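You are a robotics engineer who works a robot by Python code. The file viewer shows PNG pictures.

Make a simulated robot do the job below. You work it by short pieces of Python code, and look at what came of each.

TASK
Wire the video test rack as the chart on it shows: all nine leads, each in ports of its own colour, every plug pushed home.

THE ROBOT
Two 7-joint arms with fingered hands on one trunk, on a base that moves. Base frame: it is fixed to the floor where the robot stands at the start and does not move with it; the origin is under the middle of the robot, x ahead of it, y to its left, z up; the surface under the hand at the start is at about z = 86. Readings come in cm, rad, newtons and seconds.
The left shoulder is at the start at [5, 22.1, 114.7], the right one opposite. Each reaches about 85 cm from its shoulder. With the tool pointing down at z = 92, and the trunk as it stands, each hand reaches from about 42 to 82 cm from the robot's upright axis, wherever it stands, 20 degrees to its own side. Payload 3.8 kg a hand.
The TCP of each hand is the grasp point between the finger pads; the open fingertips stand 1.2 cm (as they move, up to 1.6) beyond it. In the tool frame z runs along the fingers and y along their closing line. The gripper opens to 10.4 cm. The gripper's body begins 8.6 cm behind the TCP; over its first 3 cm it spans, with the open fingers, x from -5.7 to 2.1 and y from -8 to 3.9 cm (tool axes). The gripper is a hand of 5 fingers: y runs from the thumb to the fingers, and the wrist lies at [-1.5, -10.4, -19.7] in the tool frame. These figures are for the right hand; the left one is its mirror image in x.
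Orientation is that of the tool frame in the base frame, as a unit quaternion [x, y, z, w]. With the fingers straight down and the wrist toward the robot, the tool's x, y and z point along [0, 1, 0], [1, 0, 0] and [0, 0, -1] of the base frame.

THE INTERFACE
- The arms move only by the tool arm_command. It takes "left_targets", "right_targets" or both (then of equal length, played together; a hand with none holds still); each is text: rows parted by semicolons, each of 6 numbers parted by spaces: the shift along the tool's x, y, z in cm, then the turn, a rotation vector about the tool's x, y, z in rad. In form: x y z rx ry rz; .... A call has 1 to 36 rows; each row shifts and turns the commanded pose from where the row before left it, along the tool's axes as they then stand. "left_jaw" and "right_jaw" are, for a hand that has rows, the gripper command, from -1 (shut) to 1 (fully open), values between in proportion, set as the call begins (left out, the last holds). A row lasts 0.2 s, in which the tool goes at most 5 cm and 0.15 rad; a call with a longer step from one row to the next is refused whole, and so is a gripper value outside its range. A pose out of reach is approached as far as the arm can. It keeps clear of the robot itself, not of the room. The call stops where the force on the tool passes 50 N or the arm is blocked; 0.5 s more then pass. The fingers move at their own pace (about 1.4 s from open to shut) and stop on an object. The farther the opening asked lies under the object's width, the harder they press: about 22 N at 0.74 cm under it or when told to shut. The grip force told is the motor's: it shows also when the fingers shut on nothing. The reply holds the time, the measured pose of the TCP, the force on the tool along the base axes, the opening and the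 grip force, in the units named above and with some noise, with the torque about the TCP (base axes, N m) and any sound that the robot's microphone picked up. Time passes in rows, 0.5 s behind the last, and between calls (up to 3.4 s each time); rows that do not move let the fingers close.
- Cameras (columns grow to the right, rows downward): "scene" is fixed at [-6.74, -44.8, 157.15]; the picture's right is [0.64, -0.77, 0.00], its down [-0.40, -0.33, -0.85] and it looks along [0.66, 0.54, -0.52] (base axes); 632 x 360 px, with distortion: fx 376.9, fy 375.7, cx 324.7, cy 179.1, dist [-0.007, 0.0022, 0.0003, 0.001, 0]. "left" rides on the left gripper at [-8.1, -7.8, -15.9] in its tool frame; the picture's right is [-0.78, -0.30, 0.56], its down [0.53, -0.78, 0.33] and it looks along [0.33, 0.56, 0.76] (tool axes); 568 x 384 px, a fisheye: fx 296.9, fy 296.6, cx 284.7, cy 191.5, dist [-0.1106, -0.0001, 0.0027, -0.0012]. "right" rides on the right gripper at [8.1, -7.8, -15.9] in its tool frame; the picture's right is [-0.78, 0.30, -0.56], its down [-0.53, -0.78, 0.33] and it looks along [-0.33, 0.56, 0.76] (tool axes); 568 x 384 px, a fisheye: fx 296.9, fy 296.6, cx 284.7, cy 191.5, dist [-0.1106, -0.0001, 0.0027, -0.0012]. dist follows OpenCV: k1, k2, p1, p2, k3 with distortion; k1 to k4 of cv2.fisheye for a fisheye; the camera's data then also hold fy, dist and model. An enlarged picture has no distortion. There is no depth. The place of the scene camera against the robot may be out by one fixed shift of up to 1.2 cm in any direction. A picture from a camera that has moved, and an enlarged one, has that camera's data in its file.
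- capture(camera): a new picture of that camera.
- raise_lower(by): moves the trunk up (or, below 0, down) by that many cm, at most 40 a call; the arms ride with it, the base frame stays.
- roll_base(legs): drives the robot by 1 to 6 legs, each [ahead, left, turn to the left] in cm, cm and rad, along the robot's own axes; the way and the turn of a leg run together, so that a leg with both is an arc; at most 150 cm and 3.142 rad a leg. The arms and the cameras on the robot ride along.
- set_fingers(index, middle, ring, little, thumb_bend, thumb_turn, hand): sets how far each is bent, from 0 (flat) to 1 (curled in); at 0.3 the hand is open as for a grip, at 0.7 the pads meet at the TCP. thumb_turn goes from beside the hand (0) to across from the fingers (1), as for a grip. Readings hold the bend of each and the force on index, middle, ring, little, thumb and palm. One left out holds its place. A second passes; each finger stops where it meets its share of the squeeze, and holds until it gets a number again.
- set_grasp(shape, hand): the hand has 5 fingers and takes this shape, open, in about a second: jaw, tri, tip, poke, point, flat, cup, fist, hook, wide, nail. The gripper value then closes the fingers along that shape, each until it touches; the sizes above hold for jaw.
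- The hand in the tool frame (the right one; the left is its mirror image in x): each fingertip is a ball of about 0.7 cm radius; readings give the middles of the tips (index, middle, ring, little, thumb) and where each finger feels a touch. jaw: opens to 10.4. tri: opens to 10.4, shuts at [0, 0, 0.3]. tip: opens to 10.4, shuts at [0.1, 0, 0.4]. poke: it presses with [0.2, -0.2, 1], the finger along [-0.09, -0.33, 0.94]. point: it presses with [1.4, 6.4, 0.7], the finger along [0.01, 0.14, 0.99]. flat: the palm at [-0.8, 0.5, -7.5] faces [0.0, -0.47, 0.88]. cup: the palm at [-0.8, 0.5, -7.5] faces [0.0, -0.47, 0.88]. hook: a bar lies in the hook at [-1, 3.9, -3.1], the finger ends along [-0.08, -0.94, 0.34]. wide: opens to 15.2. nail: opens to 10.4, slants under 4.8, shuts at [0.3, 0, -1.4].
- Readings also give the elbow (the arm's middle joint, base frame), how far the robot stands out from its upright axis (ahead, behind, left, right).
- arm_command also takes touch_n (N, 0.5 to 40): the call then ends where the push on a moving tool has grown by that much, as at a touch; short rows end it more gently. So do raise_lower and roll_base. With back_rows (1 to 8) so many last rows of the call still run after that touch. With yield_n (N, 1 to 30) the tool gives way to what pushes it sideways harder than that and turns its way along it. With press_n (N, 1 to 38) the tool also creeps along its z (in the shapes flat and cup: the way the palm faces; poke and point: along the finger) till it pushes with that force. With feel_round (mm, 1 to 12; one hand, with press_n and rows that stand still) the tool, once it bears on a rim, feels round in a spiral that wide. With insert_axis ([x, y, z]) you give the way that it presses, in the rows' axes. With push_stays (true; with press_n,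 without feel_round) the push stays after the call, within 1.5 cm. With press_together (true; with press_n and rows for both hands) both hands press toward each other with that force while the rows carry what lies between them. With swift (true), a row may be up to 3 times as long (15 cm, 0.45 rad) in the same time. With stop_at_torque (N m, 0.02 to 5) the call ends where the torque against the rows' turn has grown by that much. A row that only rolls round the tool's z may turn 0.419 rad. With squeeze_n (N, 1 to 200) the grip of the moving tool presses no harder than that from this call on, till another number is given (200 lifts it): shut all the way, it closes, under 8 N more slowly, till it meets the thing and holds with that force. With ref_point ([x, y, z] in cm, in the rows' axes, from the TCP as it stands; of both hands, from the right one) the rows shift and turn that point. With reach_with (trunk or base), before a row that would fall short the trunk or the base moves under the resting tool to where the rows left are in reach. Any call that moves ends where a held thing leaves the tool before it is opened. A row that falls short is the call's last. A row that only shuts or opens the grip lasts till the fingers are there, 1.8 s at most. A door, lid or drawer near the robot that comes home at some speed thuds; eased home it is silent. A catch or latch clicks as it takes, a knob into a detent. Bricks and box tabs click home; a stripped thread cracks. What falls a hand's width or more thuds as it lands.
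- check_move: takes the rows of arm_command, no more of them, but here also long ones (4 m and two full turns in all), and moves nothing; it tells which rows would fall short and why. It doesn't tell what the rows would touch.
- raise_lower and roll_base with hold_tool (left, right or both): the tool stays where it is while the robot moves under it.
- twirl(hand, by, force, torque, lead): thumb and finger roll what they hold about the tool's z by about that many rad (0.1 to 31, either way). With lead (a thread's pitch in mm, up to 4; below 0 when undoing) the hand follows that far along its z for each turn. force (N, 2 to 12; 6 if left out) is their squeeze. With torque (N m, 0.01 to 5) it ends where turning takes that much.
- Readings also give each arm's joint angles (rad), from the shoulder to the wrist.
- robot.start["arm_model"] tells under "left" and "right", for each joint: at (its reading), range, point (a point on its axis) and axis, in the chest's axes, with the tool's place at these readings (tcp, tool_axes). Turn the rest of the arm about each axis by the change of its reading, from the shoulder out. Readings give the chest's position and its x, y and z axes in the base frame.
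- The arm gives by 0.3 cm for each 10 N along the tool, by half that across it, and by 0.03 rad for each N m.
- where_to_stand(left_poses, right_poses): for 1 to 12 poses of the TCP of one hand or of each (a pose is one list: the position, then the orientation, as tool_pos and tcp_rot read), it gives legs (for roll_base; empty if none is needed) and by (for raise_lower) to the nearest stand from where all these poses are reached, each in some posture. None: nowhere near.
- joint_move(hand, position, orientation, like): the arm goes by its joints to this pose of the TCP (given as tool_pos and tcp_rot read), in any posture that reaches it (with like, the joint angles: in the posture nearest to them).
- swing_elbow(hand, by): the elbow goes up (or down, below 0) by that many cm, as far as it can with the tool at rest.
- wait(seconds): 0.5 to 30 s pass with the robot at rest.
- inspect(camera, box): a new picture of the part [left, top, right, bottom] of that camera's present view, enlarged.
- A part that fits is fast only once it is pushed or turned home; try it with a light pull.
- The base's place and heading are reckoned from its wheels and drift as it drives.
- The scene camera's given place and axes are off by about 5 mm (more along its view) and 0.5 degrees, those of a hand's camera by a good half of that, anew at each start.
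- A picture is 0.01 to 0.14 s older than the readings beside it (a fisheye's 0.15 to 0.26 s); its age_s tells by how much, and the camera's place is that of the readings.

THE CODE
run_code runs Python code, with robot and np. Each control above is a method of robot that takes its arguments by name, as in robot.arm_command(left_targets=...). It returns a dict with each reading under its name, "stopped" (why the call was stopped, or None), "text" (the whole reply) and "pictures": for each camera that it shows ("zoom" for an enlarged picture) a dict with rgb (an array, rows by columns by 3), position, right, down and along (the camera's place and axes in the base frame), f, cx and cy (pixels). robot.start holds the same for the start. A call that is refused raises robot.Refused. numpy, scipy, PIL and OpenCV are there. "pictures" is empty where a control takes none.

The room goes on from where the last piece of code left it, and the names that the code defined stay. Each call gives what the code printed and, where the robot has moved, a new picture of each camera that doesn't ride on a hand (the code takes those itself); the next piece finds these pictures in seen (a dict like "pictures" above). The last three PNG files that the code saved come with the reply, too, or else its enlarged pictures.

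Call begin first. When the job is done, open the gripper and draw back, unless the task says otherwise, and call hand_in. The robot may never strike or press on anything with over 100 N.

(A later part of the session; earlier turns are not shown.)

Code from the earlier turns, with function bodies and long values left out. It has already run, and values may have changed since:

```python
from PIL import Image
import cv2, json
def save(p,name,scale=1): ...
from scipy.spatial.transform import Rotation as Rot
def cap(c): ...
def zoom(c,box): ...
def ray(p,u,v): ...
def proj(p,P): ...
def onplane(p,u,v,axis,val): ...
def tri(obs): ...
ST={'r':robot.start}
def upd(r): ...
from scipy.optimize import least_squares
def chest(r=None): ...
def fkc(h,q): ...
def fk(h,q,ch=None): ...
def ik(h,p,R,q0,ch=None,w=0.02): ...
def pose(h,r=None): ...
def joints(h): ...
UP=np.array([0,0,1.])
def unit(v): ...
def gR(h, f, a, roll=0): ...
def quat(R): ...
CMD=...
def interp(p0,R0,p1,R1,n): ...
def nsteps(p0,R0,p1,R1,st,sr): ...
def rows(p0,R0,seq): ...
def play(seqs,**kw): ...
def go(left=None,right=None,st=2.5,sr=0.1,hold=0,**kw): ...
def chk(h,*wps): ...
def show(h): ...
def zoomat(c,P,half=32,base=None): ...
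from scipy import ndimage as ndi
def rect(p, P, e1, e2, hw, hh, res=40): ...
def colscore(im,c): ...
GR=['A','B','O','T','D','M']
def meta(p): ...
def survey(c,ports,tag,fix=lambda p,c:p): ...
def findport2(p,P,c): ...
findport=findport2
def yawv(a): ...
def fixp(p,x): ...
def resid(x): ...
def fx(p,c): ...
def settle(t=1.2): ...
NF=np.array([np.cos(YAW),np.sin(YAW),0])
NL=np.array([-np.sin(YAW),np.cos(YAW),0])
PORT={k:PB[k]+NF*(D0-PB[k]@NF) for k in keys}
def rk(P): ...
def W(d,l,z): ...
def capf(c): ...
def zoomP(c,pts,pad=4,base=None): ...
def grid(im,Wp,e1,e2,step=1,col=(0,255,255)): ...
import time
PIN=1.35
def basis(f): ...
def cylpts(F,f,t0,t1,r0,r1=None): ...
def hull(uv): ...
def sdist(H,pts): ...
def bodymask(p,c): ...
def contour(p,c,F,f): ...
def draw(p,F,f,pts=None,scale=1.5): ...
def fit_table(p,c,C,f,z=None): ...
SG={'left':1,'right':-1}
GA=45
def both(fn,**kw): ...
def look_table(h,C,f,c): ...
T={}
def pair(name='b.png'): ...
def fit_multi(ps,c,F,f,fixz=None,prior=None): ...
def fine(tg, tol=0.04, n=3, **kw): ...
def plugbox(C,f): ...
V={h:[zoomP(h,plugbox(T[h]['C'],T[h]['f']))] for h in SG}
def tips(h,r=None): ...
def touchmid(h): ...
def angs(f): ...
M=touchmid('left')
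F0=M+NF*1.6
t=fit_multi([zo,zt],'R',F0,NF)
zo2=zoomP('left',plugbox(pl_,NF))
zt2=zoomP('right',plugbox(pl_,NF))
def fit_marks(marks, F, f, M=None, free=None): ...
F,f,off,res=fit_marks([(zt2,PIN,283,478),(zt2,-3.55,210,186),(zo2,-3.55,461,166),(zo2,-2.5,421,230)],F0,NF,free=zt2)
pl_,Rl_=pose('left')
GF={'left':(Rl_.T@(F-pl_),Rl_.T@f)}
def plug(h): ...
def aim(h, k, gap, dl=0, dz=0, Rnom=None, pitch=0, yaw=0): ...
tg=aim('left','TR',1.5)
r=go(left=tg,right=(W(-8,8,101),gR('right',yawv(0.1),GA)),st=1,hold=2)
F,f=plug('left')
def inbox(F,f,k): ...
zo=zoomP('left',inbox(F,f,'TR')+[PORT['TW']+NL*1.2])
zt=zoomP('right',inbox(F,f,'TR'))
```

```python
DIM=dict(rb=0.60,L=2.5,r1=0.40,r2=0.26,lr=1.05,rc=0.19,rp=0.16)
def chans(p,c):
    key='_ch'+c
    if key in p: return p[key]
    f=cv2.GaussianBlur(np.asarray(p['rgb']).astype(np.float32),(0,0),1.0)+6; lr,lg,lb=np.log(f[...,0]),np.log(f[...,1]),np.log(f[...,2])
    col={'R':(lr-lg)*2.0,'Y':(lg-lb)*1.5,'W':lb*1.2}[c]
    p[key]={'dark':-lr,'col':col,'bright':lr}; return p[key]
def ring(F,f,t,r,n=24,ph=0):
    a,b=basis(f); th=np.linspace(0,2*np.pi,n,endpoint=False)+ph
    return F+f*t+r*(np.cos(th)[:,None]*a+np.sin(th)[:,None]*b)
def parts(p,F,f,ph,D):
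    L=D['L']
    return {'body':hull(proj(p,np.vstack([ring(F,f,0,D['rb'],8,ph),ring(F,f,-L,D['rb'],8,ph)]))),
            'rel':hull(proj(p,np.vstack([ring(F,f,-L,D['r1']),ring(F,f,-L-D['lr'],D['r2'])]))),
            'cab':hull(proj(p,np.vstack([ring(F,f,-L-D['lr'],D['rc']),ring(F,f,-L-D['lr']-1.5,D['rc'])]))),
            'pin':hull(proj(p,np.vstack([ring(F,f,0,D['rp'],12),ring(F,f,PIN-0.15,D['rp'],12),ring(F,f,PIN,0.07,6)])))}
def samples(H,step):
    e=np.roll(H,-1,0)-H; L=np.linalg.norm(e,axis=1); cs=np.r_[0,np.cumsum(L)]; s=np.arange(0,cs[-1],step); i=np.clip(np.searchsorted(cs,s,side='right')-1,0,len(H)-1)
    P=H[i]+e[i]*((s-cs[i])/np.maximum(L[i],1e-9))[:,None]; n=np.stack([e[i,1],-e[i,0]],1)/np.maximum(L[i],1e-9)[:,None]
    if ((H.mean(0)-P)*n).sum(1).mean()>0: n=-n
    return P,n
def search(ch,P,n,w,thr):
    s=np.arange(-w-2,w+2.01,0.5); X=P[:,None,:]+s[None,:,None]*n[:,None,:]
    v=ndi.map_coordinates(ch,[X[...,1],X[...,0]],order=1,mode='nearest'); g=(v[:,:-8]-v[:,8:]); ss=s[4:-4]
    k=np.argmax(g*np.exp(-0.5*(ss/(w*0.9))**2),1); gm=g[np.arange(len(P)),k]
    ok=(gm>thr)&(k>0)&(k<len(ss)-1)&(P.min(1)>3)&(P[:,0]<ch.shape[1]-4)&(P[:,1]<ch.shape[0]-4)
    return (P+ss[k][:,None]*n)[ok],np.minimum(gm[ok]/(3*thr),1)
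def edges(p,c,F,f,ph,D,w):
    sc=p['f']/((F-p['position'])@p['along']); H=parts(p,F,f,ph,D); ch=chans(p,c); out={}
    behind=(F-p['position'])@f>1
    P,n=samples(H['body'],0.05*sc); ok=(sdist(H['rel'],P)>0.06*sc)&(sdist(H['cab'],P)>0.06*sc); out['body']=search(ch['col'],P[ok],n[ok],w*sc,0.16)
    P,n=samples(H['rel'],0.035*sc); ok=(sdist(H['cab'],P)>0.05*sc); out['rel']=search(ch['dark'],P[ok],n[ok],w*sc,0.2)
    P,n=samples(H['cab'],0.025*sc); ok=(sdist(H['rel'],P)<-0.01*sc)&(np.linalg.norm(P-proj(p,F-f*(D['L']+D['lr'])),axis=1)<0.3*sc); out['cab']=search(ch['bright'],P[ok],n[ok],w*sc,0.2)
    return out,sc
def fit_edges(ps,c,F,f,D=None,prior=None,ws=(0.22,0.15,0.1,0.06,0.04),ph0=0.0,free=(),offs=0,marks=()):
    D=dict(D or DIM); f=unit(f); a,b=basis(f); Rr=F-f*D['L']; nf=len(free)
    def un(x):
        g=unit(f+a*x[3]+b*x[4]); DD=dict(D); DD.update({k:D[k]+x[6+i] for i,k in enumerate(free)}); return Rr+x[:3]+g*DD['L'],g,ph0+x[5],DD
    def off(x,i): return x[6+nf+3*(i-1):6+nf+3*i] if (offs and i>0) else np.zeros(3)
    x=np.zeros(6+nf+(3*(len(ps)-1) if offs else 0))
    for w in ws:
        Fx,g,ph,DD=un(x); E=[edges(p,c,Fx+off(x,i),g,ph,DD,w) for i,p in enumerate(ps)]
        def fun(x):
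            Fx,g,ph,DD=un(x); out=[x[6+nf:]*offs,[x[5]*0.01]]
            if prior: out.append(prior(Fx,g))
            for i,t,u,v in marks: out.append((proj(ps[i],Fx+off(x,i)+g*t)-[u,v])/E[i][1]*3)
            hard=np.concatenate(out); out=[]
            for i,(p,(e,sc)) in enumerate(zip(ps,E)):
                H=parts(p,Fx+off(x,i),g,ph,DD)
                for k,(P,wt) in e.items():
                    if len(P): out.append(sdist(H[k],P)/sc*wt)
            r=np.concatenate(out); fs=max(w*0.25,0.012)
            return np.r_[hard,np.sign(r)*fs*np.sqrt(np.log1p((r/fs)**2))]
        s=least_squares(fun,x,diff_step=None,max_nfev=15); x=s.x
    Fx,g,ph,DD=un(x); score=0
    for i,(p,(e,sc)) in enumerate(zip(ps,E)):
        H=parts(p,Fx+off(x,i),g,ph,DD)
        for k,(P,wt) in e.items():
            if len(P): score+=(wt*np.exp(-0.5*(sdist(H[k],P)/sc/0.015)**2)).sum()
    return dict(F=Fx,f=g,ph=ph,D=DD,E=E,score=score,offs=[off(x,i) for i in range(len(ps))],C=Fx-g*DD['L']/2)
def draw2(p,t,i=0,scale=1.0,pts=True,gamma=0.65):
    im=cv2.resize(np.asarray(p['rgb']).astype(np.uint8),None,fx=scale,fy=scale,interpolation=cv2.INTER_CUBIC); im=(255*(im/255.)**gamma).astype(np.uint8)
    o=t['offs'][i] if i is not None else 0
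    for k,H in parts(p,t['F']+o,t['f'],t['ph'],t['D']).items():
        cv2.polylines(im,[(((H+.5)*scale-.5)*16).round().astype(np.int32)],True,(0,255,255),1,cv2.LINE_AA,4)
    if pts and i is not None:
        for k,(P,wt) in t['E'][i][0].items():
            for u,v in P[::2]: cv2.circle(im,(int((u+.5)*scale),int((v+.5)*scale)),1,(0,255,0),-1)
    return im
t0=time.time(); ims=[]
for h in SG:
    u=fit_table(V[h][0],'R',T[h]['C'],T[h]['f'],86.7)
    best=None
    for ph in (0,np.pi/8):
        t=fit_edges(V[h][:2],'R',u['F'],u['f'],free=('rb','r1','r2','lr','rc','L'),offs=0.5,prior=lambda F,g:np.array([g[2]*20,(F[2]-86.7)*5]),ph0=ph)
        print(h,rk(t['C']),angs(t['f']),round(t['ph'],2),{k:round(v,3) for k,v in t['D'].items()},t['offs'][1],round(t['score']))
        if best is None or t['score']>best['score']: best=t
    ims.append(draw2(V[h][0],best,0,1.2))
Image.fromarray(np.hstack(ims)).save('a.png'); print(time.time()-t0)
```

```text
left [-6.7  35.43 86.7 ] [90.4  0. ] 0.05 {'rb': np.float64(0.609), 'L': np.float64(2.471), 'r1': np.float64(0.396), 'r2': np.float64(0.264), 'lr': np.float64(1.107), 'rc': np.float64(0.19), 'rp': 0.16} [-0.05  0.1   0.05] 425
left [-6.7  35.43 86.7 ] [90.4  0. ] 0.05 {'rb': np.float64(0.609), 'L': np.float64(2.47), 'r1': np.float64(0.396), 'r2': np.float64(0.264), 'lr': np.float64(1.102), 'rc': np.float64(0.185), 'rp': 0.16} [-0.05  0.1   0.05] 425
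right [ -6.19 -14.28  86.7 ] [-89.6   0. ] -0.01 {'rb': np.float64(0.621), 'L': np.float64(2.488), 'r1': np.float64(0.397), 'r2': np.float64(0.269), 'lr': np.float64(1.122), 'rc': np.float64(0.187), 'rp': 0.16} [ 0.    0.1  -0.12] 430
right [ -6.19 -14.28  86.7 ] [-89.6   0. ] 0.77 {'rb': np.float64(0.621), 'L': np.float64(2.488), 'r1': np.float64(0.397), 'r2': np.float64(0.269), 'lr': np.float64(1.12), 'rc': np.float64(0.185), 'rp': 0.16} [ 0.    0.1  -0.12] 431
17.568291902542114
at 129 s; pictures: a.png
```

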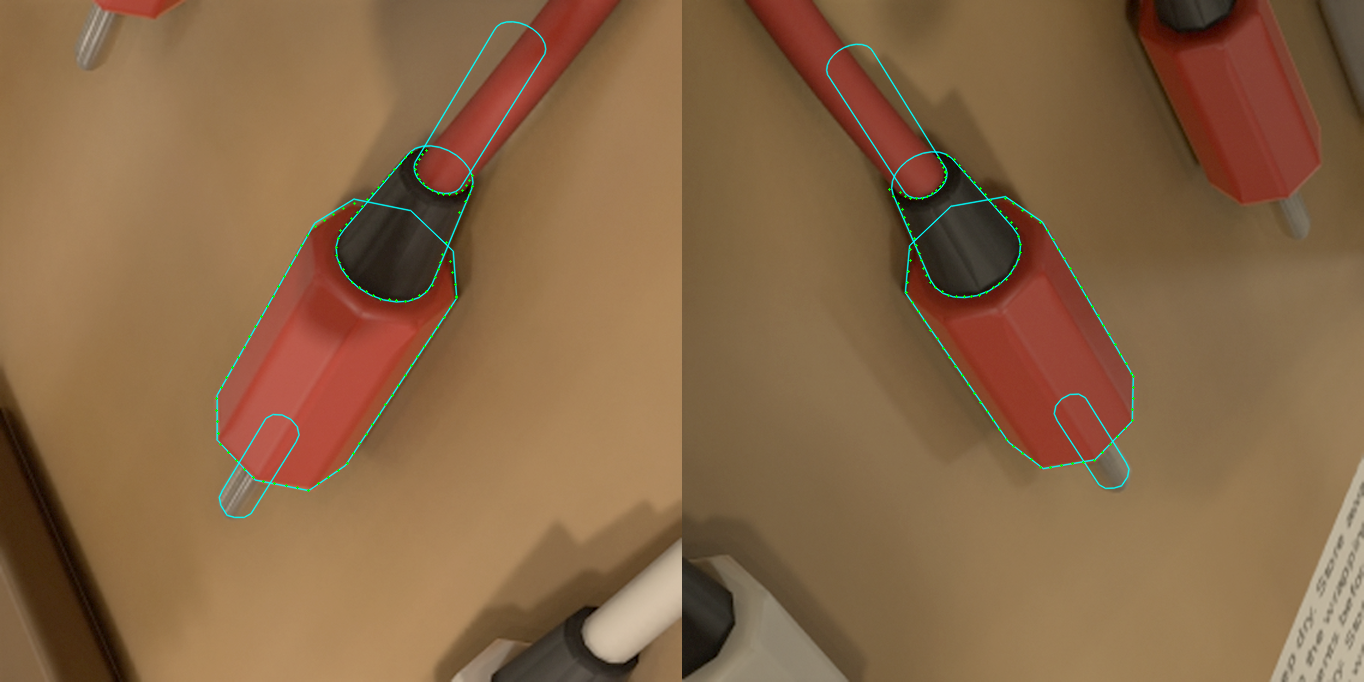

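```python
DIM.update(rb=0.615,L=2.48,r1=0.396,r2=0.266,lr=1.11,rc=0.187)
def portfix(p,ks,verbose=True):
    # shift the camera across its view so that the seen ports fall on the model ports
    ds=[]
    for k in ks:
        uv=proj(p,[PORT[k]+NL*.9,PORT[k]-NL*.9,PORT[k]+UP*.9,PORT[k]-UP*.9])
        if uv.min()<0 or uv[:,0].max()>p['rgb'].shape[1] or uv[:,1].max()>p['rgb'].shape[0]: continue
        f=findport(p,PORT[k],k[1])
        if f and f[2]>0.6 and 0.76<f[1]<0.93 and np.linalg.norm(f[0]-PORT[k])<0.7:
            ds.append(f[0]-PORT[k])
            if verbose: print('   port',k,np.round(rk(f[0])-rk(PORT[k]),3).tolist()[1:],round(f[1],3),round(f[2],2))
    return np.median(ds,0) if ds else None
def hand_fit(h,ps,c,F,f,offs=0.3,marks=()):
    p,R=pose(h); tp=tips(h); M=tp.mean(0); y=R[:,1]
    def prior(Fx,g):
        d=M-Fx; d=d-(d@g)*g
        return np.array([(d@y)*0.5,(g@y)*0.3])
    best=None
    for ph in (0,np.pi/8):
        t=fit_edges(ps,c,F,f,prior=prior,ph0=ph,offs=offs,marks=marks)
        if best is None or t['score']>best['score']: best=t
    return best
def rep(t,k,d=None):
    tip=t['F']+t['f']*PIN; e=rk(tip)-rk(PORT[k]+(d if d is not None else 0))
    print('tip-port (d,l,z)',np.round(e,3).tolist(),'yaw,pitch',angs(t['f']),'score',round(t['score']),'offs',np.round(t['offs'][-1],2))
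    return e
F,f=plug('left')
zo=zoomP('left',[F+f*1,F-f*4.2,F+UP*1.5,F-UP*1.5,F+NL*1.5,F-NL*1.5]); zp=zoomP('left',[PORT['TY']+NL*1.5,PORT['TW']-NL*1.5,PORT['TW']+UP*1.5,PORT['TW']-UP*1.5])
zt=zoomP('right',inbox(F,f,'TR'))
dO=portfix(zp,['TY','TW']); dT=portfix(zt,['TR','TW'])
t1=hand_fit('left',[zo],'R',F,f); rep(t1,'TR',dO)
t2=hand_fit('left',[zo,zt],'R',t1['F'],t1['f']); rep(t2,'TR',dO); print('side view:',rk(t2['F']+t2['offs'][1]+t2['f']*PIN)-rk(PORT['TR']+dT))
Image.fromarray(np.hstack([draw2(zo,t2,0,1.2),draw2(zt,t2,1,1.2)])).save('a.png')
```

```text
port TY [-0.123, -0.136] 0.854 1.0
   port TW [-0.113, -0.144] 0.849 1.0
   port TR [0.082, 0.046] 0.852 1.0
tip-port (d,l,z) [-1.297, 0.064, -0.261] yaw,pitch [ 2.6 -0.6] score 140 offs [0. 0. 0.]
tip-port (d,l,z) [-1.2, 0.046, -0.281] yaw,pitch [ 2.9 -0.3] score 165 offs [ 0.08 -0.04  0.03]
side view: [-1.12 -0.19 -0.44]
at 129 s; pictures: a.png
```

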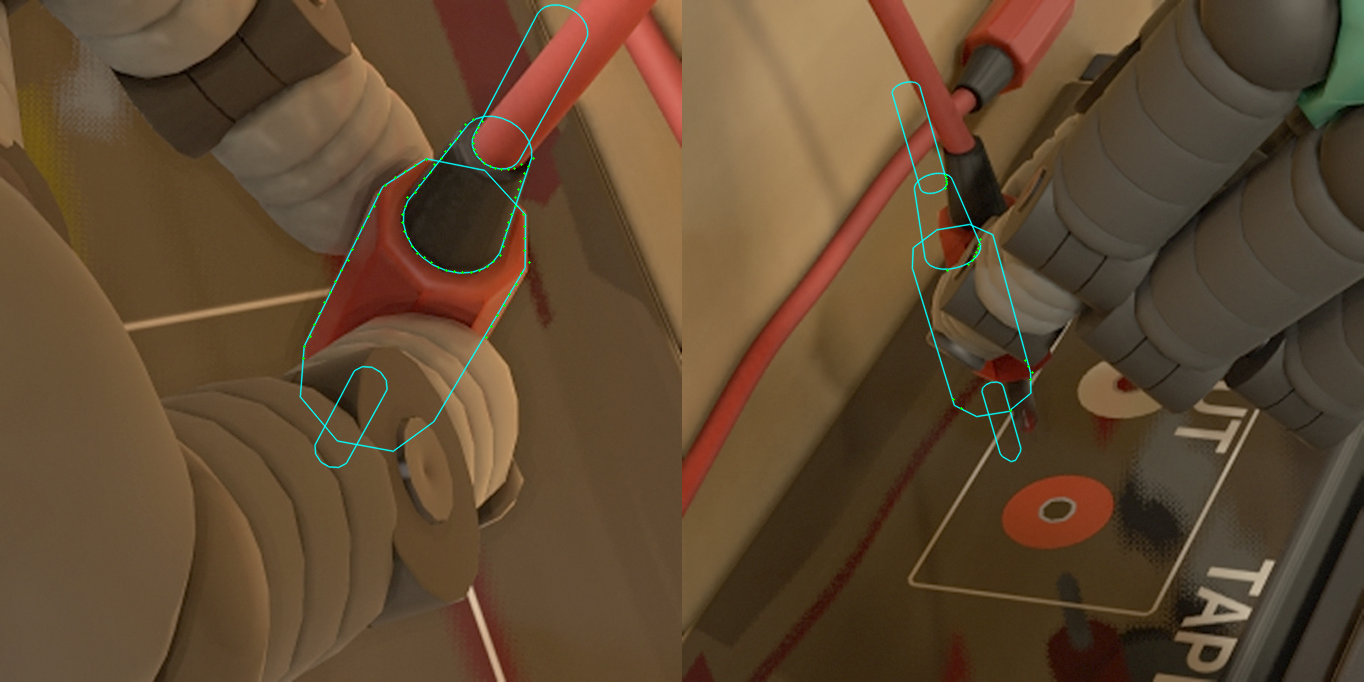

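```python
mk=[(1,-3.59,229.5,121.5),(1,PIN,288,357)]
Rr=t1['F']-t1['f']*2.48; vd=unit(Rr-zo['position'])
t2=hand_fit('left',[zo,zt],'R',t1['F']-vd*0.5,t1['f'],offs=1.0,marks=mk); rep(t2,'TR',dO); print('side view:',rk(t2['F']+t2['offs'][1]+t2['f']*PIN)-rk(PORT['TR']+dT))
pl_,Rl_=pose('left'); print(Rl_.T@(t2['F']-pl_),Rl_.T@t2['f'],Rl_.T@(t1['F']-pl_), Rl_.T@(t2['F']-t2['f']*1.5-pl_))
Image.fromarray(np.hstack([draw2(zo,t2,0,1.2),draw2(zt,t2,1,1.2,gamma=0.5)])).save('a.png')
```

```text
tip-port (d,l,z) [-1.647, 0.163, -0.14] yaw,pitch [ 1.7 -1.4] score 243 offs [0.08 0.04 0.16]
side view: [-1.57  0.01 -0.16]
[ 0.71 -0.21  1.73] [ 0.76 -0.02  0.65] [ 0.9  -0.09  2.06] [-0.43 -0.18  0.76]
at 129 s; pictures: a.png
```

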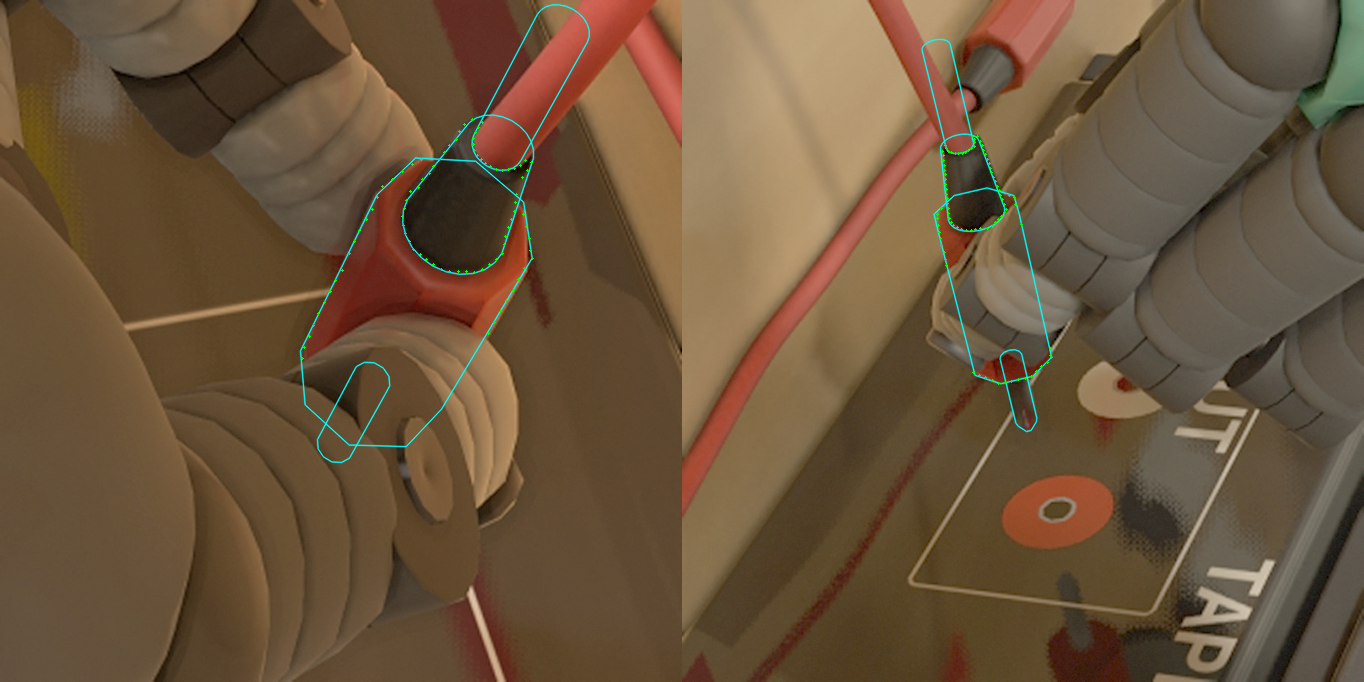

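```python
USED=set()
def shiftp(p,x):
    q={k:v for k,v in p.items()}; Rr=Rot.from_rotvec(x[3:6]).as_matrix(); c0=x[6:9]
    q['position']=c0+Rr@(np.array(p['position'])-c0)+x[:3]
    for k in ('right','down','along'): q[k]=Rr@p[k]
    return q
def register(c,k,verbose=True,rad=16):
    base=capf(c); obs=[]
    for g in GR:
        ks=[g+q for q in 'YWR' if g+q not in USED and np.linalg.norm(PORT[g+q]-PORT[k])<rad]
        ks=[q for q in ks if unit(PORT[q]-base['position'])@base['along']>np.cos(np.radians(42)) and 12<proj(base,PORT[q])[1]<372]
        if not ks: continue
        z=zoomP(c,[PORT[q]+s*e*1.3 for q in ks for e in (NL,UP) for s in (1,-1)],base=base)
        for q in ks:
            f=findport(z,PORT[q],q[1])
            if f and f[2]>0.8 and 0.78<f[1]<0.92 and np.linalg.norm(f[0]-PORT[q])<0.7: obs.append((q,meta(z),proj(z,f[0])))
    c0=PORT[k]
    def fun(x):
        out=[x[:3]*0.015/0.2,x[3:]*0.015/0.004]
        for q,z,uv in obs:
            zz=shiftp(z,np.r_[x,c0]); sc=z['f']/((PORT[q]-z['position'])@z['along']); out.append((proj(zz,PORT[q])-uv)/sc)
        return np.concatenate(out)
    s=least_squares(fun,np.zeros(6),loss='soft_l1',f_scale=0.03)
    if verbose: print('  reg',c,[o[0] for o in obs],'shift',np.round([s.x[:3]@NF,s.x[:3]@NL,s.x[2]],2).tolist(),'res %.3f'%(np.abs(s.fun[6:]).max() if obs else -1))
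    return np.r_[s.x,c0]
OT={'left':'right','right':'left'}
def measure(h,k,marks=(),side=True,name='a.png',F=None,f=None):
    c=k[1]
    if F is None: F,f=plug(h)
    xo=register(h,k); zo=shiftp(zoomP(h,[F+f*1,F-f*4.2,F+UP*1.5,F-UP*1.5,F+NL*1.5,F-NL*1.5]),xo)
    F=xo[6:]+Rot.from_rotvec(xo[3:6]).apply(F-xo[6:])+xo[:3]; ps=[zo]
    if side:
        xs=register(OT[h],k); zt=shiftp(zoomP(OT[h],inbox(F,f,k)),xs); ps.append(zt)
    best=None; vd=unit(F-f*2.5-zo['position'])
    for dd,ph in ((0,0),(0,np.pi/8)):
        t=fit_edges(ps,c,F+vd*dd,f,ph0=ph,offs=3.0,marks=marks,ws=(0.18,0.12,0.07,0.04))
        if best is None or t['score']>best['score']: best=t
    t=best; e=rep(t,k); p,R=pose(h)
    Fu=xo[6:]+Rot.from_rotvec(-xo[3:6]).apply(t['F']-xo[:3]-xo[6:]); GF[h]=(R.T@(Fu-p),R.T@Rot.from_rotvec(-xo[3:6]).apply(t['f']))
    print('  in hand',GF[h])
    ims=[]
    for i,z in enumerate(ps):
        im=draw2(z,t,i,1.0,pts=False,gamma=0.55); u,v=proj(z,PORT[k]); cv2.drawMarker(im,(int(round(u)),int(round(v))),(255,0,255),cv2.MARKER_CROSS,9,1); ims.append(im)
    Image.fromarray(np.hstack(ims)).save(name); ST['m']=(ps,t,xo)
    return e,t
GF['left']=(Rl_.T@(t2['F']-pl_),Rl_.T@t2['f'])
e,t=measure('left','TR')
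def correct(h,e,t,gap,rot=True,**kw):
    # move by the measured error so that the tip stands gap before the hole
    p,R=pose(h); tip=p+R@(GF[h][0]+GF[h][1]*PIN); d=-(e[0]+gap)*NF-e[1]*NL-e[2]*UP
    ax=np.cross(t['f'],NF); Rc=Rot.from_rotvec(ax if rot and np.linalg.norm(ax)>0.03 else ax*0).as_matrix()
    pn=tip+d+Rc@(p-tip); Rn=Rc@R
    go(**{h:(CMD[h][0]+pn-p,Rc@CMD[h][1])},st=0.4,sr=0.03,hold=2,**kw); er=fine({h:(pn,Rn)},tol=0.035,n=2); settle(0.8); return er
print(correct('left',e,t,0.45))
e,t=measure('left','TR',name='b.png')
```

```text
reg left ['AW', 'TY', 'TW'] shift [0.03, 0.11, 0.14] res 0.007
  reg right ['AR', 'TR'] shift [0.07, -0.0, -0.1] res 0.002
tip-port (d,l,z) [-1.505, 0.111, -0.203] yaw,pitch [ 1.8 -1.5] score 283 offs [0.   0.   0.01]
  in hand (array([ 0.76, -0.16,  1.85]), array([ 0.76, -0.02,  0.65]))
{'left': array([0.03, 0.17, 0.08])}
  reg left ['AW', 'TY', 'TW'] shift [-0.04, 0.2, -0.03] res 0.003
  reg right ['TR'] shift [0.03, -0.06, -0.06] res 0.000
tip-port (d,l,z) [-0.408, 0.08, 0.018] yaw,pitch [2.5 0.3] score 260 offs [0.   0.   0.01]
  in hand (array([ 1.01, -0.28,  1.75]), array([ 0.76, -0.07,  0.65]))
at 132 s; pictures: scene, a.png, b.png
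```

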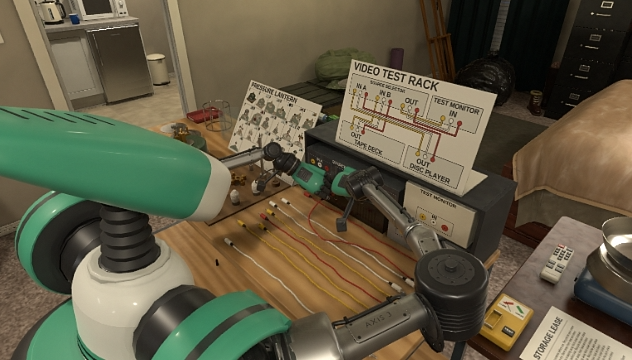

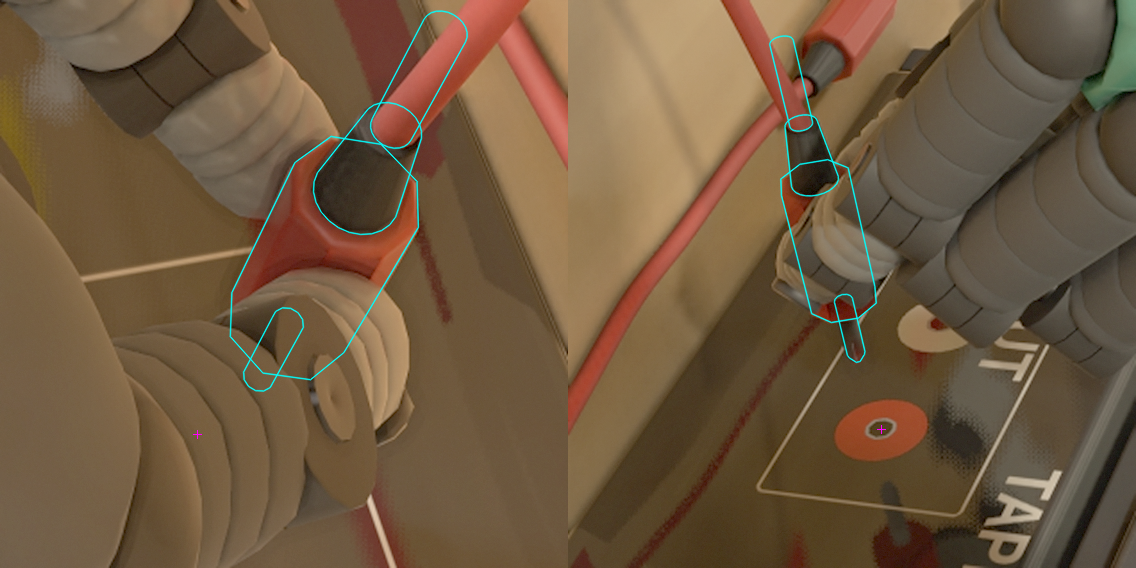

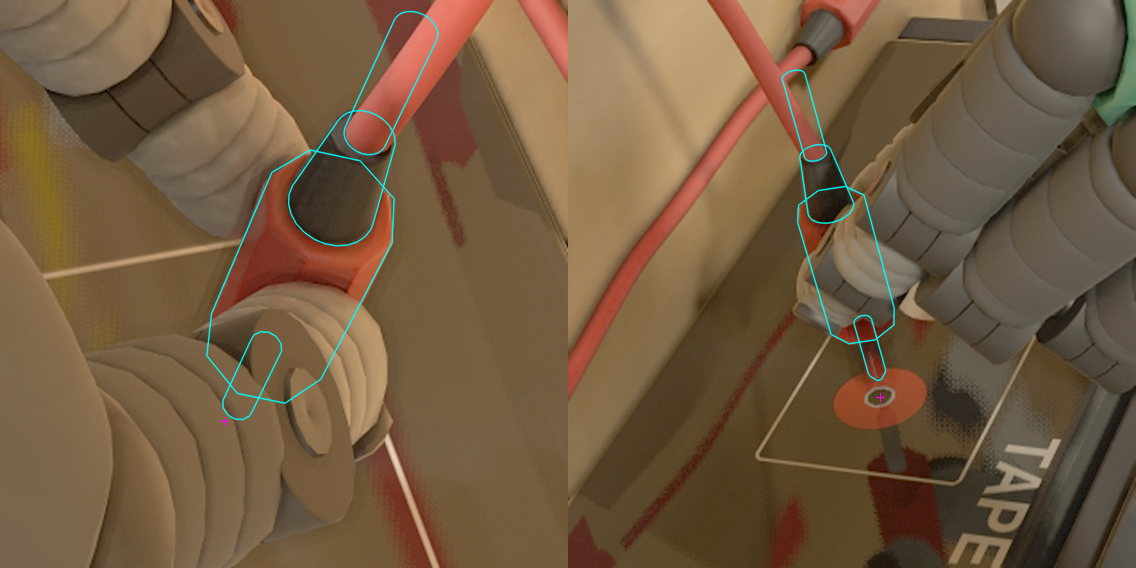

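```python
def frc(h):
    r=ST['r']; F=np.array(r.get(h+'_mean force',r[h+'_ft_force'])); return np.round([F@NF,F@NL,F[2]],1)
def line(h,p0):
    r=ST['r']; d=pose(h)[0]-p0
    snd=[l for l in r['text'].split('\n') if any(w in l.lower() for w in ('sound','click','heard','microphone'))]
    print('moved',np.round([d@NF,d@NL,d[2]],2),'F',frc(h),'grip',r[h+'_finger forces'][0],r[h+'_finger forces'][4],r[h+'_fingertips'][0],r[h+'_fingertips'][4],snd)
h='left'; p0=pose(h)[0]; line(h,p0)
go(left=(CMD[h][0]-NL*0.06,None),hold=2); line(h,p0)
for i in range(12):
    r=go(left=(CMD[h][0]+NF*0.15,None),st=0.08,hold=3); line(h,p0)
    if r['stopped'] or frc(h)[0]<-2.5: break
settle(0.6)
e,t=measure('left','TR')
```

```text
moved [0. 0. 0.] F [ 0.2 -0.   0. ] grip 4.5 4.3 [0.0, 1.0, 0.48] [-0.09, -1.14, 0.32] []
moved [0. 0. 0.] F [ 0.6  0.2 -0.1] grip 4.4 4.1 [0.0, 1.0, 0.48] [0.09, -1.18, 0.27] []
moved [0.24 0.02 0.14] F [-0.3 -0.1 -0.1] grip 4.4 4.2 [0.0, 1.0, 0.48] [0.09, -1.18, 0.27] []
moved [0.32 0.28 0.08] F [ 0.1 -0.3 -0.2] grip 4.4 4.1 [0.0, 1.0, 0.48] [0.01, -1.25, 0.33] []
moved [ 0.53  0.18 -0.04] F [0.  0.2 0.3] grip 4.8 5.0 [-0.06, 0.97, 0.39] [0.01, -1.25, 0.33] []
moved [0.71 0.07 0.13] F [-0.6 -0.4  0. ] grip 5.0 4.9 [-0.15, 0.85, 0.38] [-0.13, -1.18, 0.3] []
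moved [0.92 0.2  0.22] F [-1.8 -0.5  0.2] grip 5.4 5.0 [-0.15, 0.85, 0.38] [0.04, -1.16, 0.36] []
moved [0.91 0.14 0.03] F [-2.  -0.5  0.3] grip 9.7 10.3 [-0.1, 0.77, 0.42] [-0.13, -1.17, 0.18] []
moved [ 1.08 -0.03 -0.02] F [-3.4 -0.3  0.4] grip 9.6 10.1 [-0.1, 0.77, 0.42] [-0.13, -1.17, 0.18] []
  reg left ['AW', 'TY', 'TW'] shift [-0.07, 0.17, 0.06] res 0.002
  reg right [] shift [0.0, 0.0, 0.0] res -1.000
tip-port (d,l,z) [0.506, -0.109, -0.046] yaw,pitch [-0.6  0.8] score 233 offs [0.01 0.   0.02]
  in hand (array([ 0.81, -0.22,  1.77]), array([ 0.77, -0.01,  0.64]))
at 142 s; pictures: scene, a.png
```

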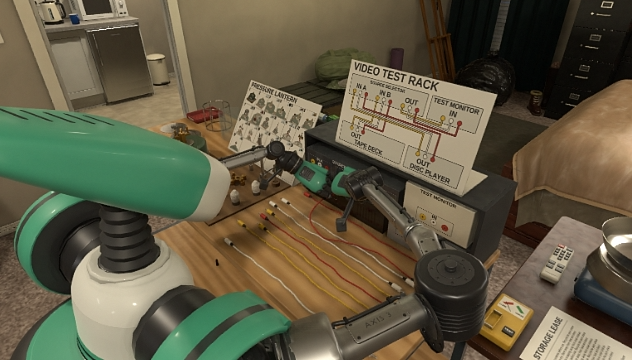

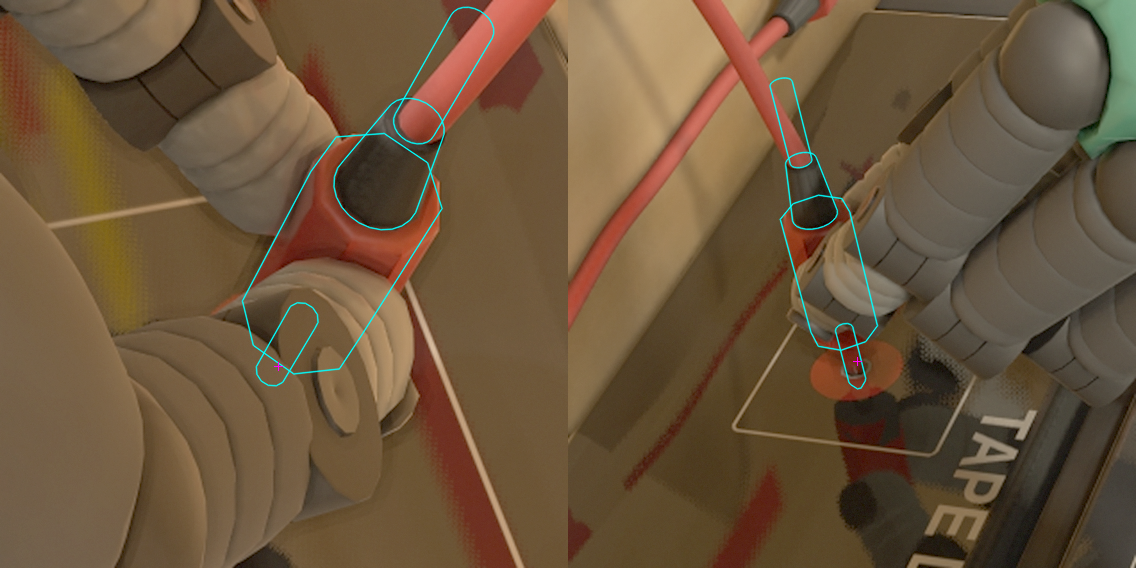

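```python
for i in range(9):
    r=go(left=(CMD[h][0]+NF*0.15,None),st=0.08,hold=2); line(h,p0)
    if r['stopped'] or frc(h)[0]<-9: break
settle(0.6); print(ST['r']['text'][-300:])
F,f=plug(h)
zo=zoomP('left',[F+f*1,F-f*4.2,F+UP*1.5,F-UP*1.5,F+NL*1.5,F-NL*1.5]); zt=zoomP('right',inbox(F,f,'TR'))
def gam(p,g=0.55): return (255*(np.asarray(p['rgb'])/255.)**g).astype(np.uint8)
Image.fromarray(np.hstack([gam(zo),gam(zt)])).save('a.png')
```

```text
moved [1.36 0.06 0.06] F [-3.6  0.5  0.5] grip 9.3 9.9 [-0.1, 0.77, 0.42] [-0.13, -1.17, 0.18] []
moved [1.3  0.03 0.1 ] F [-3.6  0.3  0.7] grip 9.7 9.7 [-0.24, 0.79, 0.41] [0.06, -1.05, 0.23] []
moved [1.49 0.09 0.49] F [-2.2 -0.6  3.6] grip 3.3 3.7 [-0.21, 0.39, 0.31] [0.13, -0.61, 0.17] []
moved [1.76 0.07 0.44] F [-3.6 -0.6  4.7] grip 4.6 5.8 [-0.21, 0.39, 0.31] [-0.03, -0.58, 0.1] []
moved [1.81 0.02 0.36] F [-4.4 -1.4  5.1] grip 5.3 5.0 [-0.21, 0.39, 0.31] [-0.03, -0.58, 0.1] []
moved [ 1.94 -0.08  0.44] F [-4.  -0.7  4.8] grip 4.8 5.0 [-0.21, 0.39, 0.31] [0.09, -0.66, 0.31] []
pose error left [-0.07 -0.23  0.45] 0.004
moved [ 2.13 -0.04  0.53] F [-4.9  0.1  5.6] grip 5.6 7.1 [-0.21, 0.39, 0.31] [0.09, -0.66, 0.31] []
pose error left [ 0.03 -0.23  0.59] 0.005
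moved [ 2.39 -0.03  0.67] F [-4.1 -1.3  6.1] grip 9.1 0.0 [-0.25, 0.3, 0.24] [0.09, -0.66, 0.31] []
pose error left [-0.02 -0.19  0.48] 0.005
moved [2.48 0.01 0.56] F [-4.4 -1.3  6.2] grip 0.1 0.0 [-0.17, 0.28, 0.26] [0.09, -0.66, 0.31] []
1.335, -0.574, -0.6]
right_elbow: [30.83, -35.2, 117.73]
trunk travel left (down, up): [-22.5, 23.1]
robot x, y, heading: [-0.1, -0.07, 0.006]
stands out: [72.7, 31.6, 44.5, 42.6]
chest position: [1.02, 0.05, 115.07]
chest axes: [[0.9901, 0.0, -0.1404], [0.0, 1.0, 0.0003], [0.1404, -0.0003, 0.9901]]
at 153 s; pictures: scene, a.png
```

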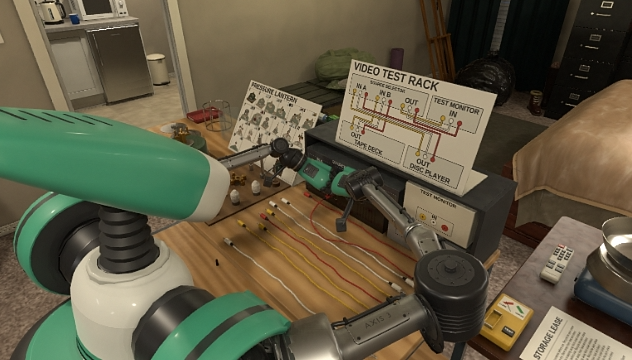

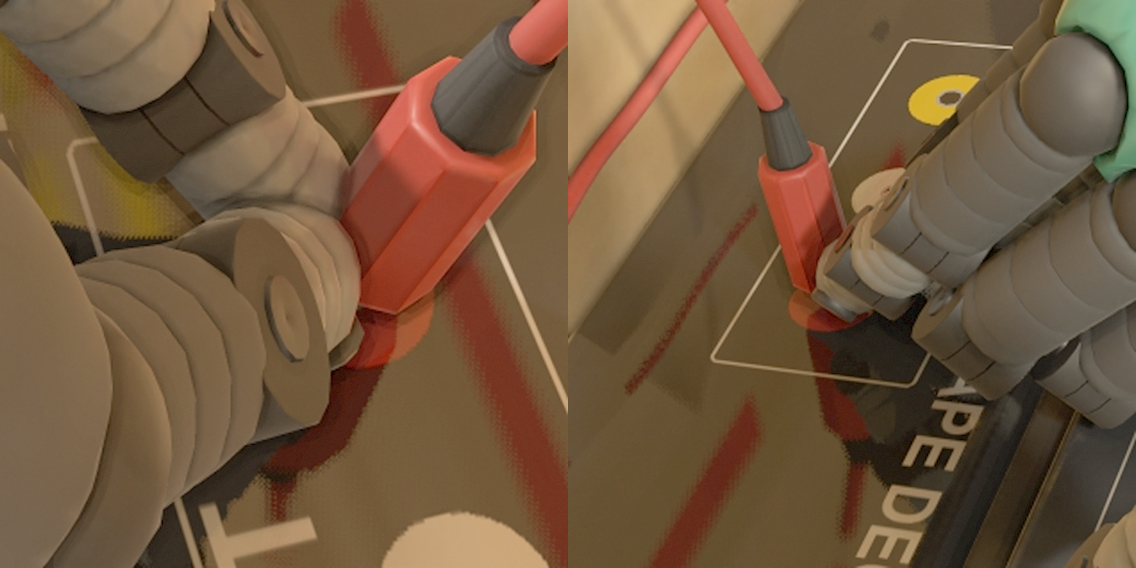

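```python
r=go(left=(CMD[h][0]+UP*1.6-NF*0.8,None),st=0.4)
r=go(left=(CMD[h][0]+UP*1.5-NF*1.5,None),left_jaw=-0.62,squeeze_n=200,hold=2); settle(); show(h)
def seated(k,cams=('left','right'),depth=0.0,name='a.png'):
    F=PORT[k]-NF*depth; f=NF; ps=[]
    for c in cams:
        x=register(c,k); ps.append(shiftp(zoomP(c,[F+f*.5,F-f*4.4,F+UP*1.5,F-UP*1.5,F+NL*1.5,F-NL*1.5]),x))
    def prior(Fx,g):
        P=Fx+g*((PORT[k]-Fx)@NF/(g@NF))-PORT[k]; return np.array([P@NL,P[2]])*1.5
    best=None
    for d0 in (0,0.3,-0.3) if depth else (0,0.3):
        t=fit_edges(ps,k[1],F-NF*d0,f,prior=prior,offs=3.0,ws=(0.2,0.12,0.07,0.04))
        if best is None or t['score']>best['score']: best=t
    t=best; print(k,'gap (d,l,z)',np.round(rk(t['F'])-rk(PORT[k]),2).tolist(),angs(t['f']),round(t['score']))
    if name: Image.fromarray(np.hstack([draw2(z,t,i,1.0,pts=False,gamma=0.55) for i,z in enumerate(ps)])).save(name)
    return t
USED.add('TR'); t=seated('TR',depth=0.5)
```

```text
STOPPED: stopped in row 5 (left hand): the held thing left the tool; the commanded pose is now the measured one
left pos [69.09, 17.6, 93.85] err [-0.15 -0.03 -0.18] F [-0.04, -0.04, -0.03] open 2.05 grip 0.1 ff [0.0, 0.0, 0.0, 0.1, 0.0, 0.0] q [1.309, 0.714, -1.038, 1.211, 1.765, -0.953, -1.703]
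  reg left ['AW', 'AR', 'TY', 'TW'] shift [0.01, 0.14, -0.01] res 0.007
  reg right [] shift [0.0, 0.0, 0.0] res -1.000
TR gap (d,l,z) [-0.56, -0.03, -0.1] [-1.1  2.5] 308
at 156 s; pictures: scene, a.png
```

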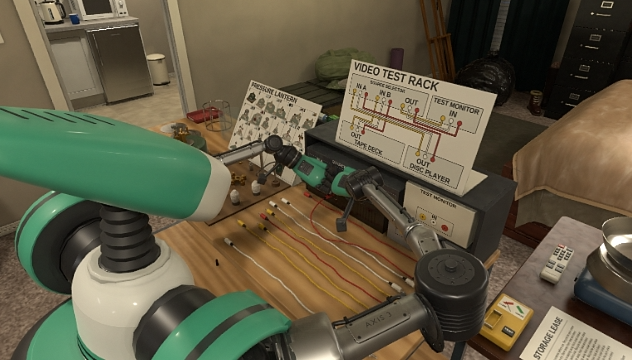

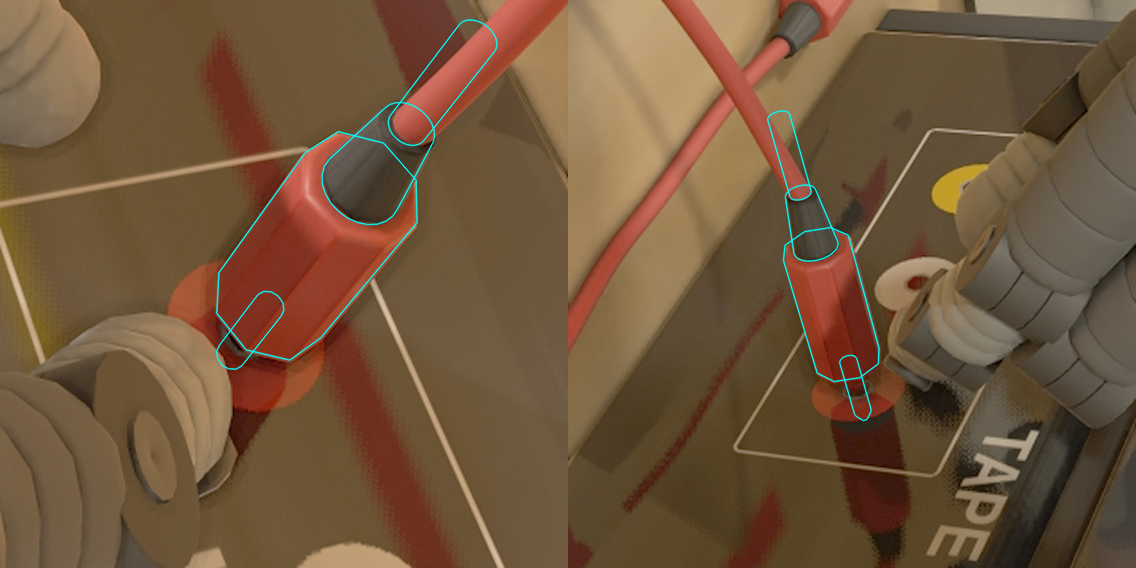

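```python
def unreg(P,x): return x[6:]+Rot.from_rotvec(-x[3:6]).apply(P-x[:3]-x[6:])
YO={'left':-0.15,'right':0.0}; UO={'left':-0.45,'right':-0.25}
def regrip_pose(h,k,gap,back=1.9,a=GA,roll=0):
    x=register(h,k); P=unreg(PORT[k]-NF*(gap+back),x); R=gR(h,NF,a,roll); u=np.cross(R[:,1],NF)*SG[h]*-1
    u=unit(np.cross(NF,R[:,1])); u=u if u[2]>0 else -u
    return P-NF*0.25-u*UO[h]-R[:,1]*YO[h],R
tg=regrip_pose(h,'TR',0.56); print(rk(tg[0]))
go(left=(tg[0]+UP*2,tg[1]),st=0.7); go(left=tg,st=0.5,hold=2); print(fine({h:tg},tol=0.07,n=2))
p0=pose(h)[0]; line(h,p0)
r=go(left=(None,None),left_jaw=-1,squeeze_n=6,hold=7); line(h,p0); print(r.get('left_touch'))
r=go(left=(None,None),left_jaw=-1,squeeze_n=12,hold=3); line(h,p0); print(r.get('left_touch'))
def two(h,k,name='a.png',d=0.3):
    F=PORT[k]-NF*d; f=NF
    zo=zoomP(h,[F+f*1,F-f*4.2,F+UP*1.5,F-UP*1.5,F+NL*1.5,F-NL*1.5]); zt=zoomP(OT[h],inbox(F,f,k))
    Image.fromarray(np.hstack([gam(zo),gam(zt)])).save(name)
two(h,'TR')
for i in range(7):
    r=go(left=(CMD[h][0]+NF*0.2,None),st=0.08,hold=2); line(h,p0)
    if r['stopped'] or frc(h)[0]<-9 or abs(frc(h)[2])>3.5: break
settle(0.6); two(h,'TR','b.png')
```

```text
reg left ['AW', 'AR', 'TY', 'TW'] shift [0.01, 0.14, -0.01] res 0.007
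[-2.72 24.52 91.23]
{'left': array([-0.08,  0.01, -0.02])}
moved [0. 0. 0.] F [ 0.  -0.1 -0.1] grip 0.0 0.0 [0.05, 1.75, 0.35] [0.02, -1.77, 0.29] []
moved [-0.01 -0.01  0.03] F [-0.1 -0.   0.1] grip 5.4 5.2 [-0.16, 1.05, 0.4] [0.0, -1.18, 0.22] []
[[-0.13, 0.41, 0.41], None, None, None, [-0.05, -0.67, 0.38]]
moved [0.02 0.04 0.04] F [0.2 0.6 0.7] grip 10.7 11.4 [-0.17, 1.04, 0.44] [0.05, -1.14, 0.27] []
[[-0.24, 0.55, 0.35], None, None, None, [-0.09, -0.53, 0.46]]
moved [0.19 0.09 0.06] F [-3.3  0.7  1.3] grip 11.0 12.0 [-0.17, 1.04, 0.44] [-0.07, -1.1, 0.28] []
moved [ 0.15 -0.11 -0.1 ] F [-6.5  1.2  2. ] grip 11.2 12.9 [-0.17, 1.04, 0.44] [-0.07, -1.1, 0.28] []
pose error left [-0.48  0.23  0.02] 0.003
moved [0.24 0.18 0.04] F [-9.7  1.8  1.7] grip 11.6 13.3 [-0.17, 1.04, 0.44] [-0.18, -1.18, 0.29] []
at 167 s; pictures: scene, a.png, b.png
```

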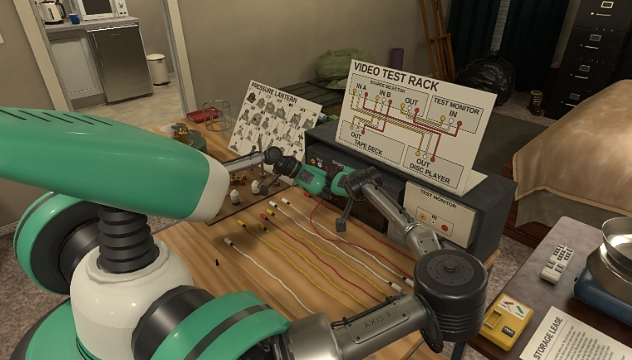

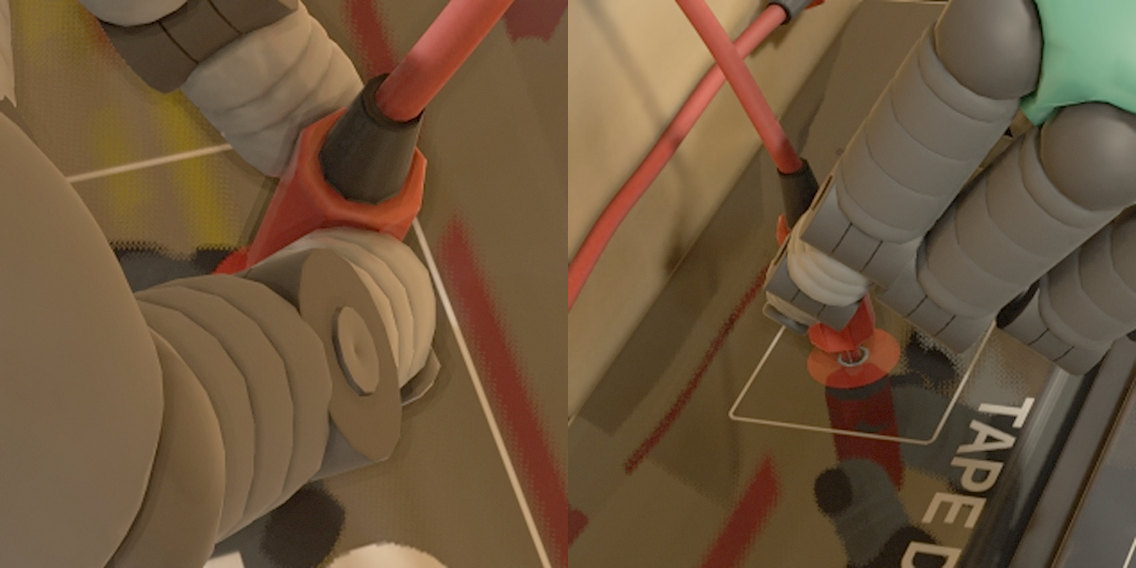

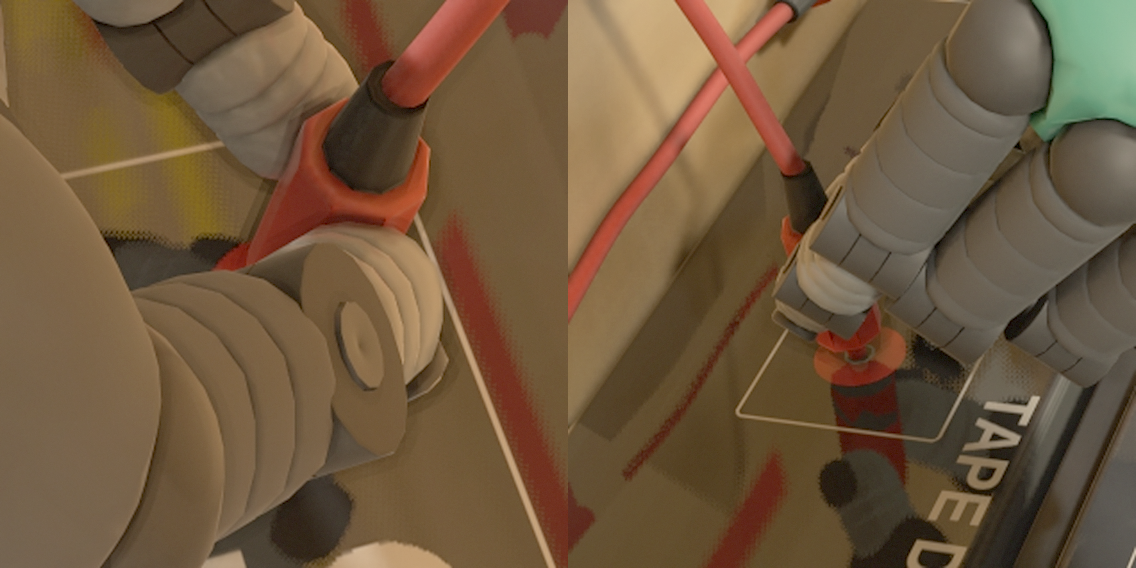

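```python
r=go(left=(CMD[h][0]+NL*0.04+UP*0.04,None),left_jaw=-1,squeeze_n=18,hold=3); line(h,p0)
for i in range(6):
    F=frc(h)
    r=go(left=(CMD[h][0]+NF*0.15+(NL*F[1]+UP*F[2])*0.025,None),st=0.08,hold=2); line(h,p0)
    if r['stopped'] or frc(h)[0]<-19 or abs(frc(h)[2])>5: break
settle(0.6); two(h,'TR','b.png')
```

```text
pose error left [-0.48  0.15  0.01] 0.002
moved [0.26 0.14 0.07] F [-9.1  0.8  1.8] grip 16.0 18.3 [-0.09, 0.9, 0.4] [-0.18, -1.18, 0.29] []
pose error left [-0.55 -0.06 -0.04] 0.003
moved [ 0.36 -0.05  0.07] F [-10.4   0.3   1.6] grip 15.7 18.0 [-0.09, 0.9, 0.4] [-0.18, -1.18, 0.29] []
pose error left [-0.74 -0.21  0.04] 0.006
moved [ 0.33 -0.22  0.19] F [-11.1   0.4   1.5] grip 16.3 18.6 [-0.09, 0.9, 0.4] [-0.18, -1.18, 0.29] []
pose error left [-0.66 -0.08 -0.16] 0.006
moved [ 0.55 -0.07  0.03] F [-12.5   0.3   1.2] grip 16.6 18.2 [-0.09, 0.9, 0.4] [-0.18, -1.18, 0.29] []
pose error left [-0.67 -0.06 -0.05] 0.006
moved [ 0.69 -0.04  0.17] F [-9.1  0.9  0.1] grip 16.2 17.0 [-0.09, 0.9, 0.4] [-0.04, -1.14, 0.39] ['heard: snap']
pose error left [-0.69 -0.14 -0.11] 0.006
moved [ 0.82 -0.1   0.11] F [-10.6   0.3   1. ] grip 16.5 17.6 [-0.09, 0.9, 0.4] [-0.04, -1.14, 0.39] []
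pose error left [-0.79 -0.12 -0.1 ] 0.008
moved [ 0.87 -0.08  0.14] F [-14.    0.8   1. ] grip 16.9 18.4 [-0.09, 0.9, 0.4] [-0.04, -1.14, 0.39] []
at 174 s; pictures: scene, b.png
```

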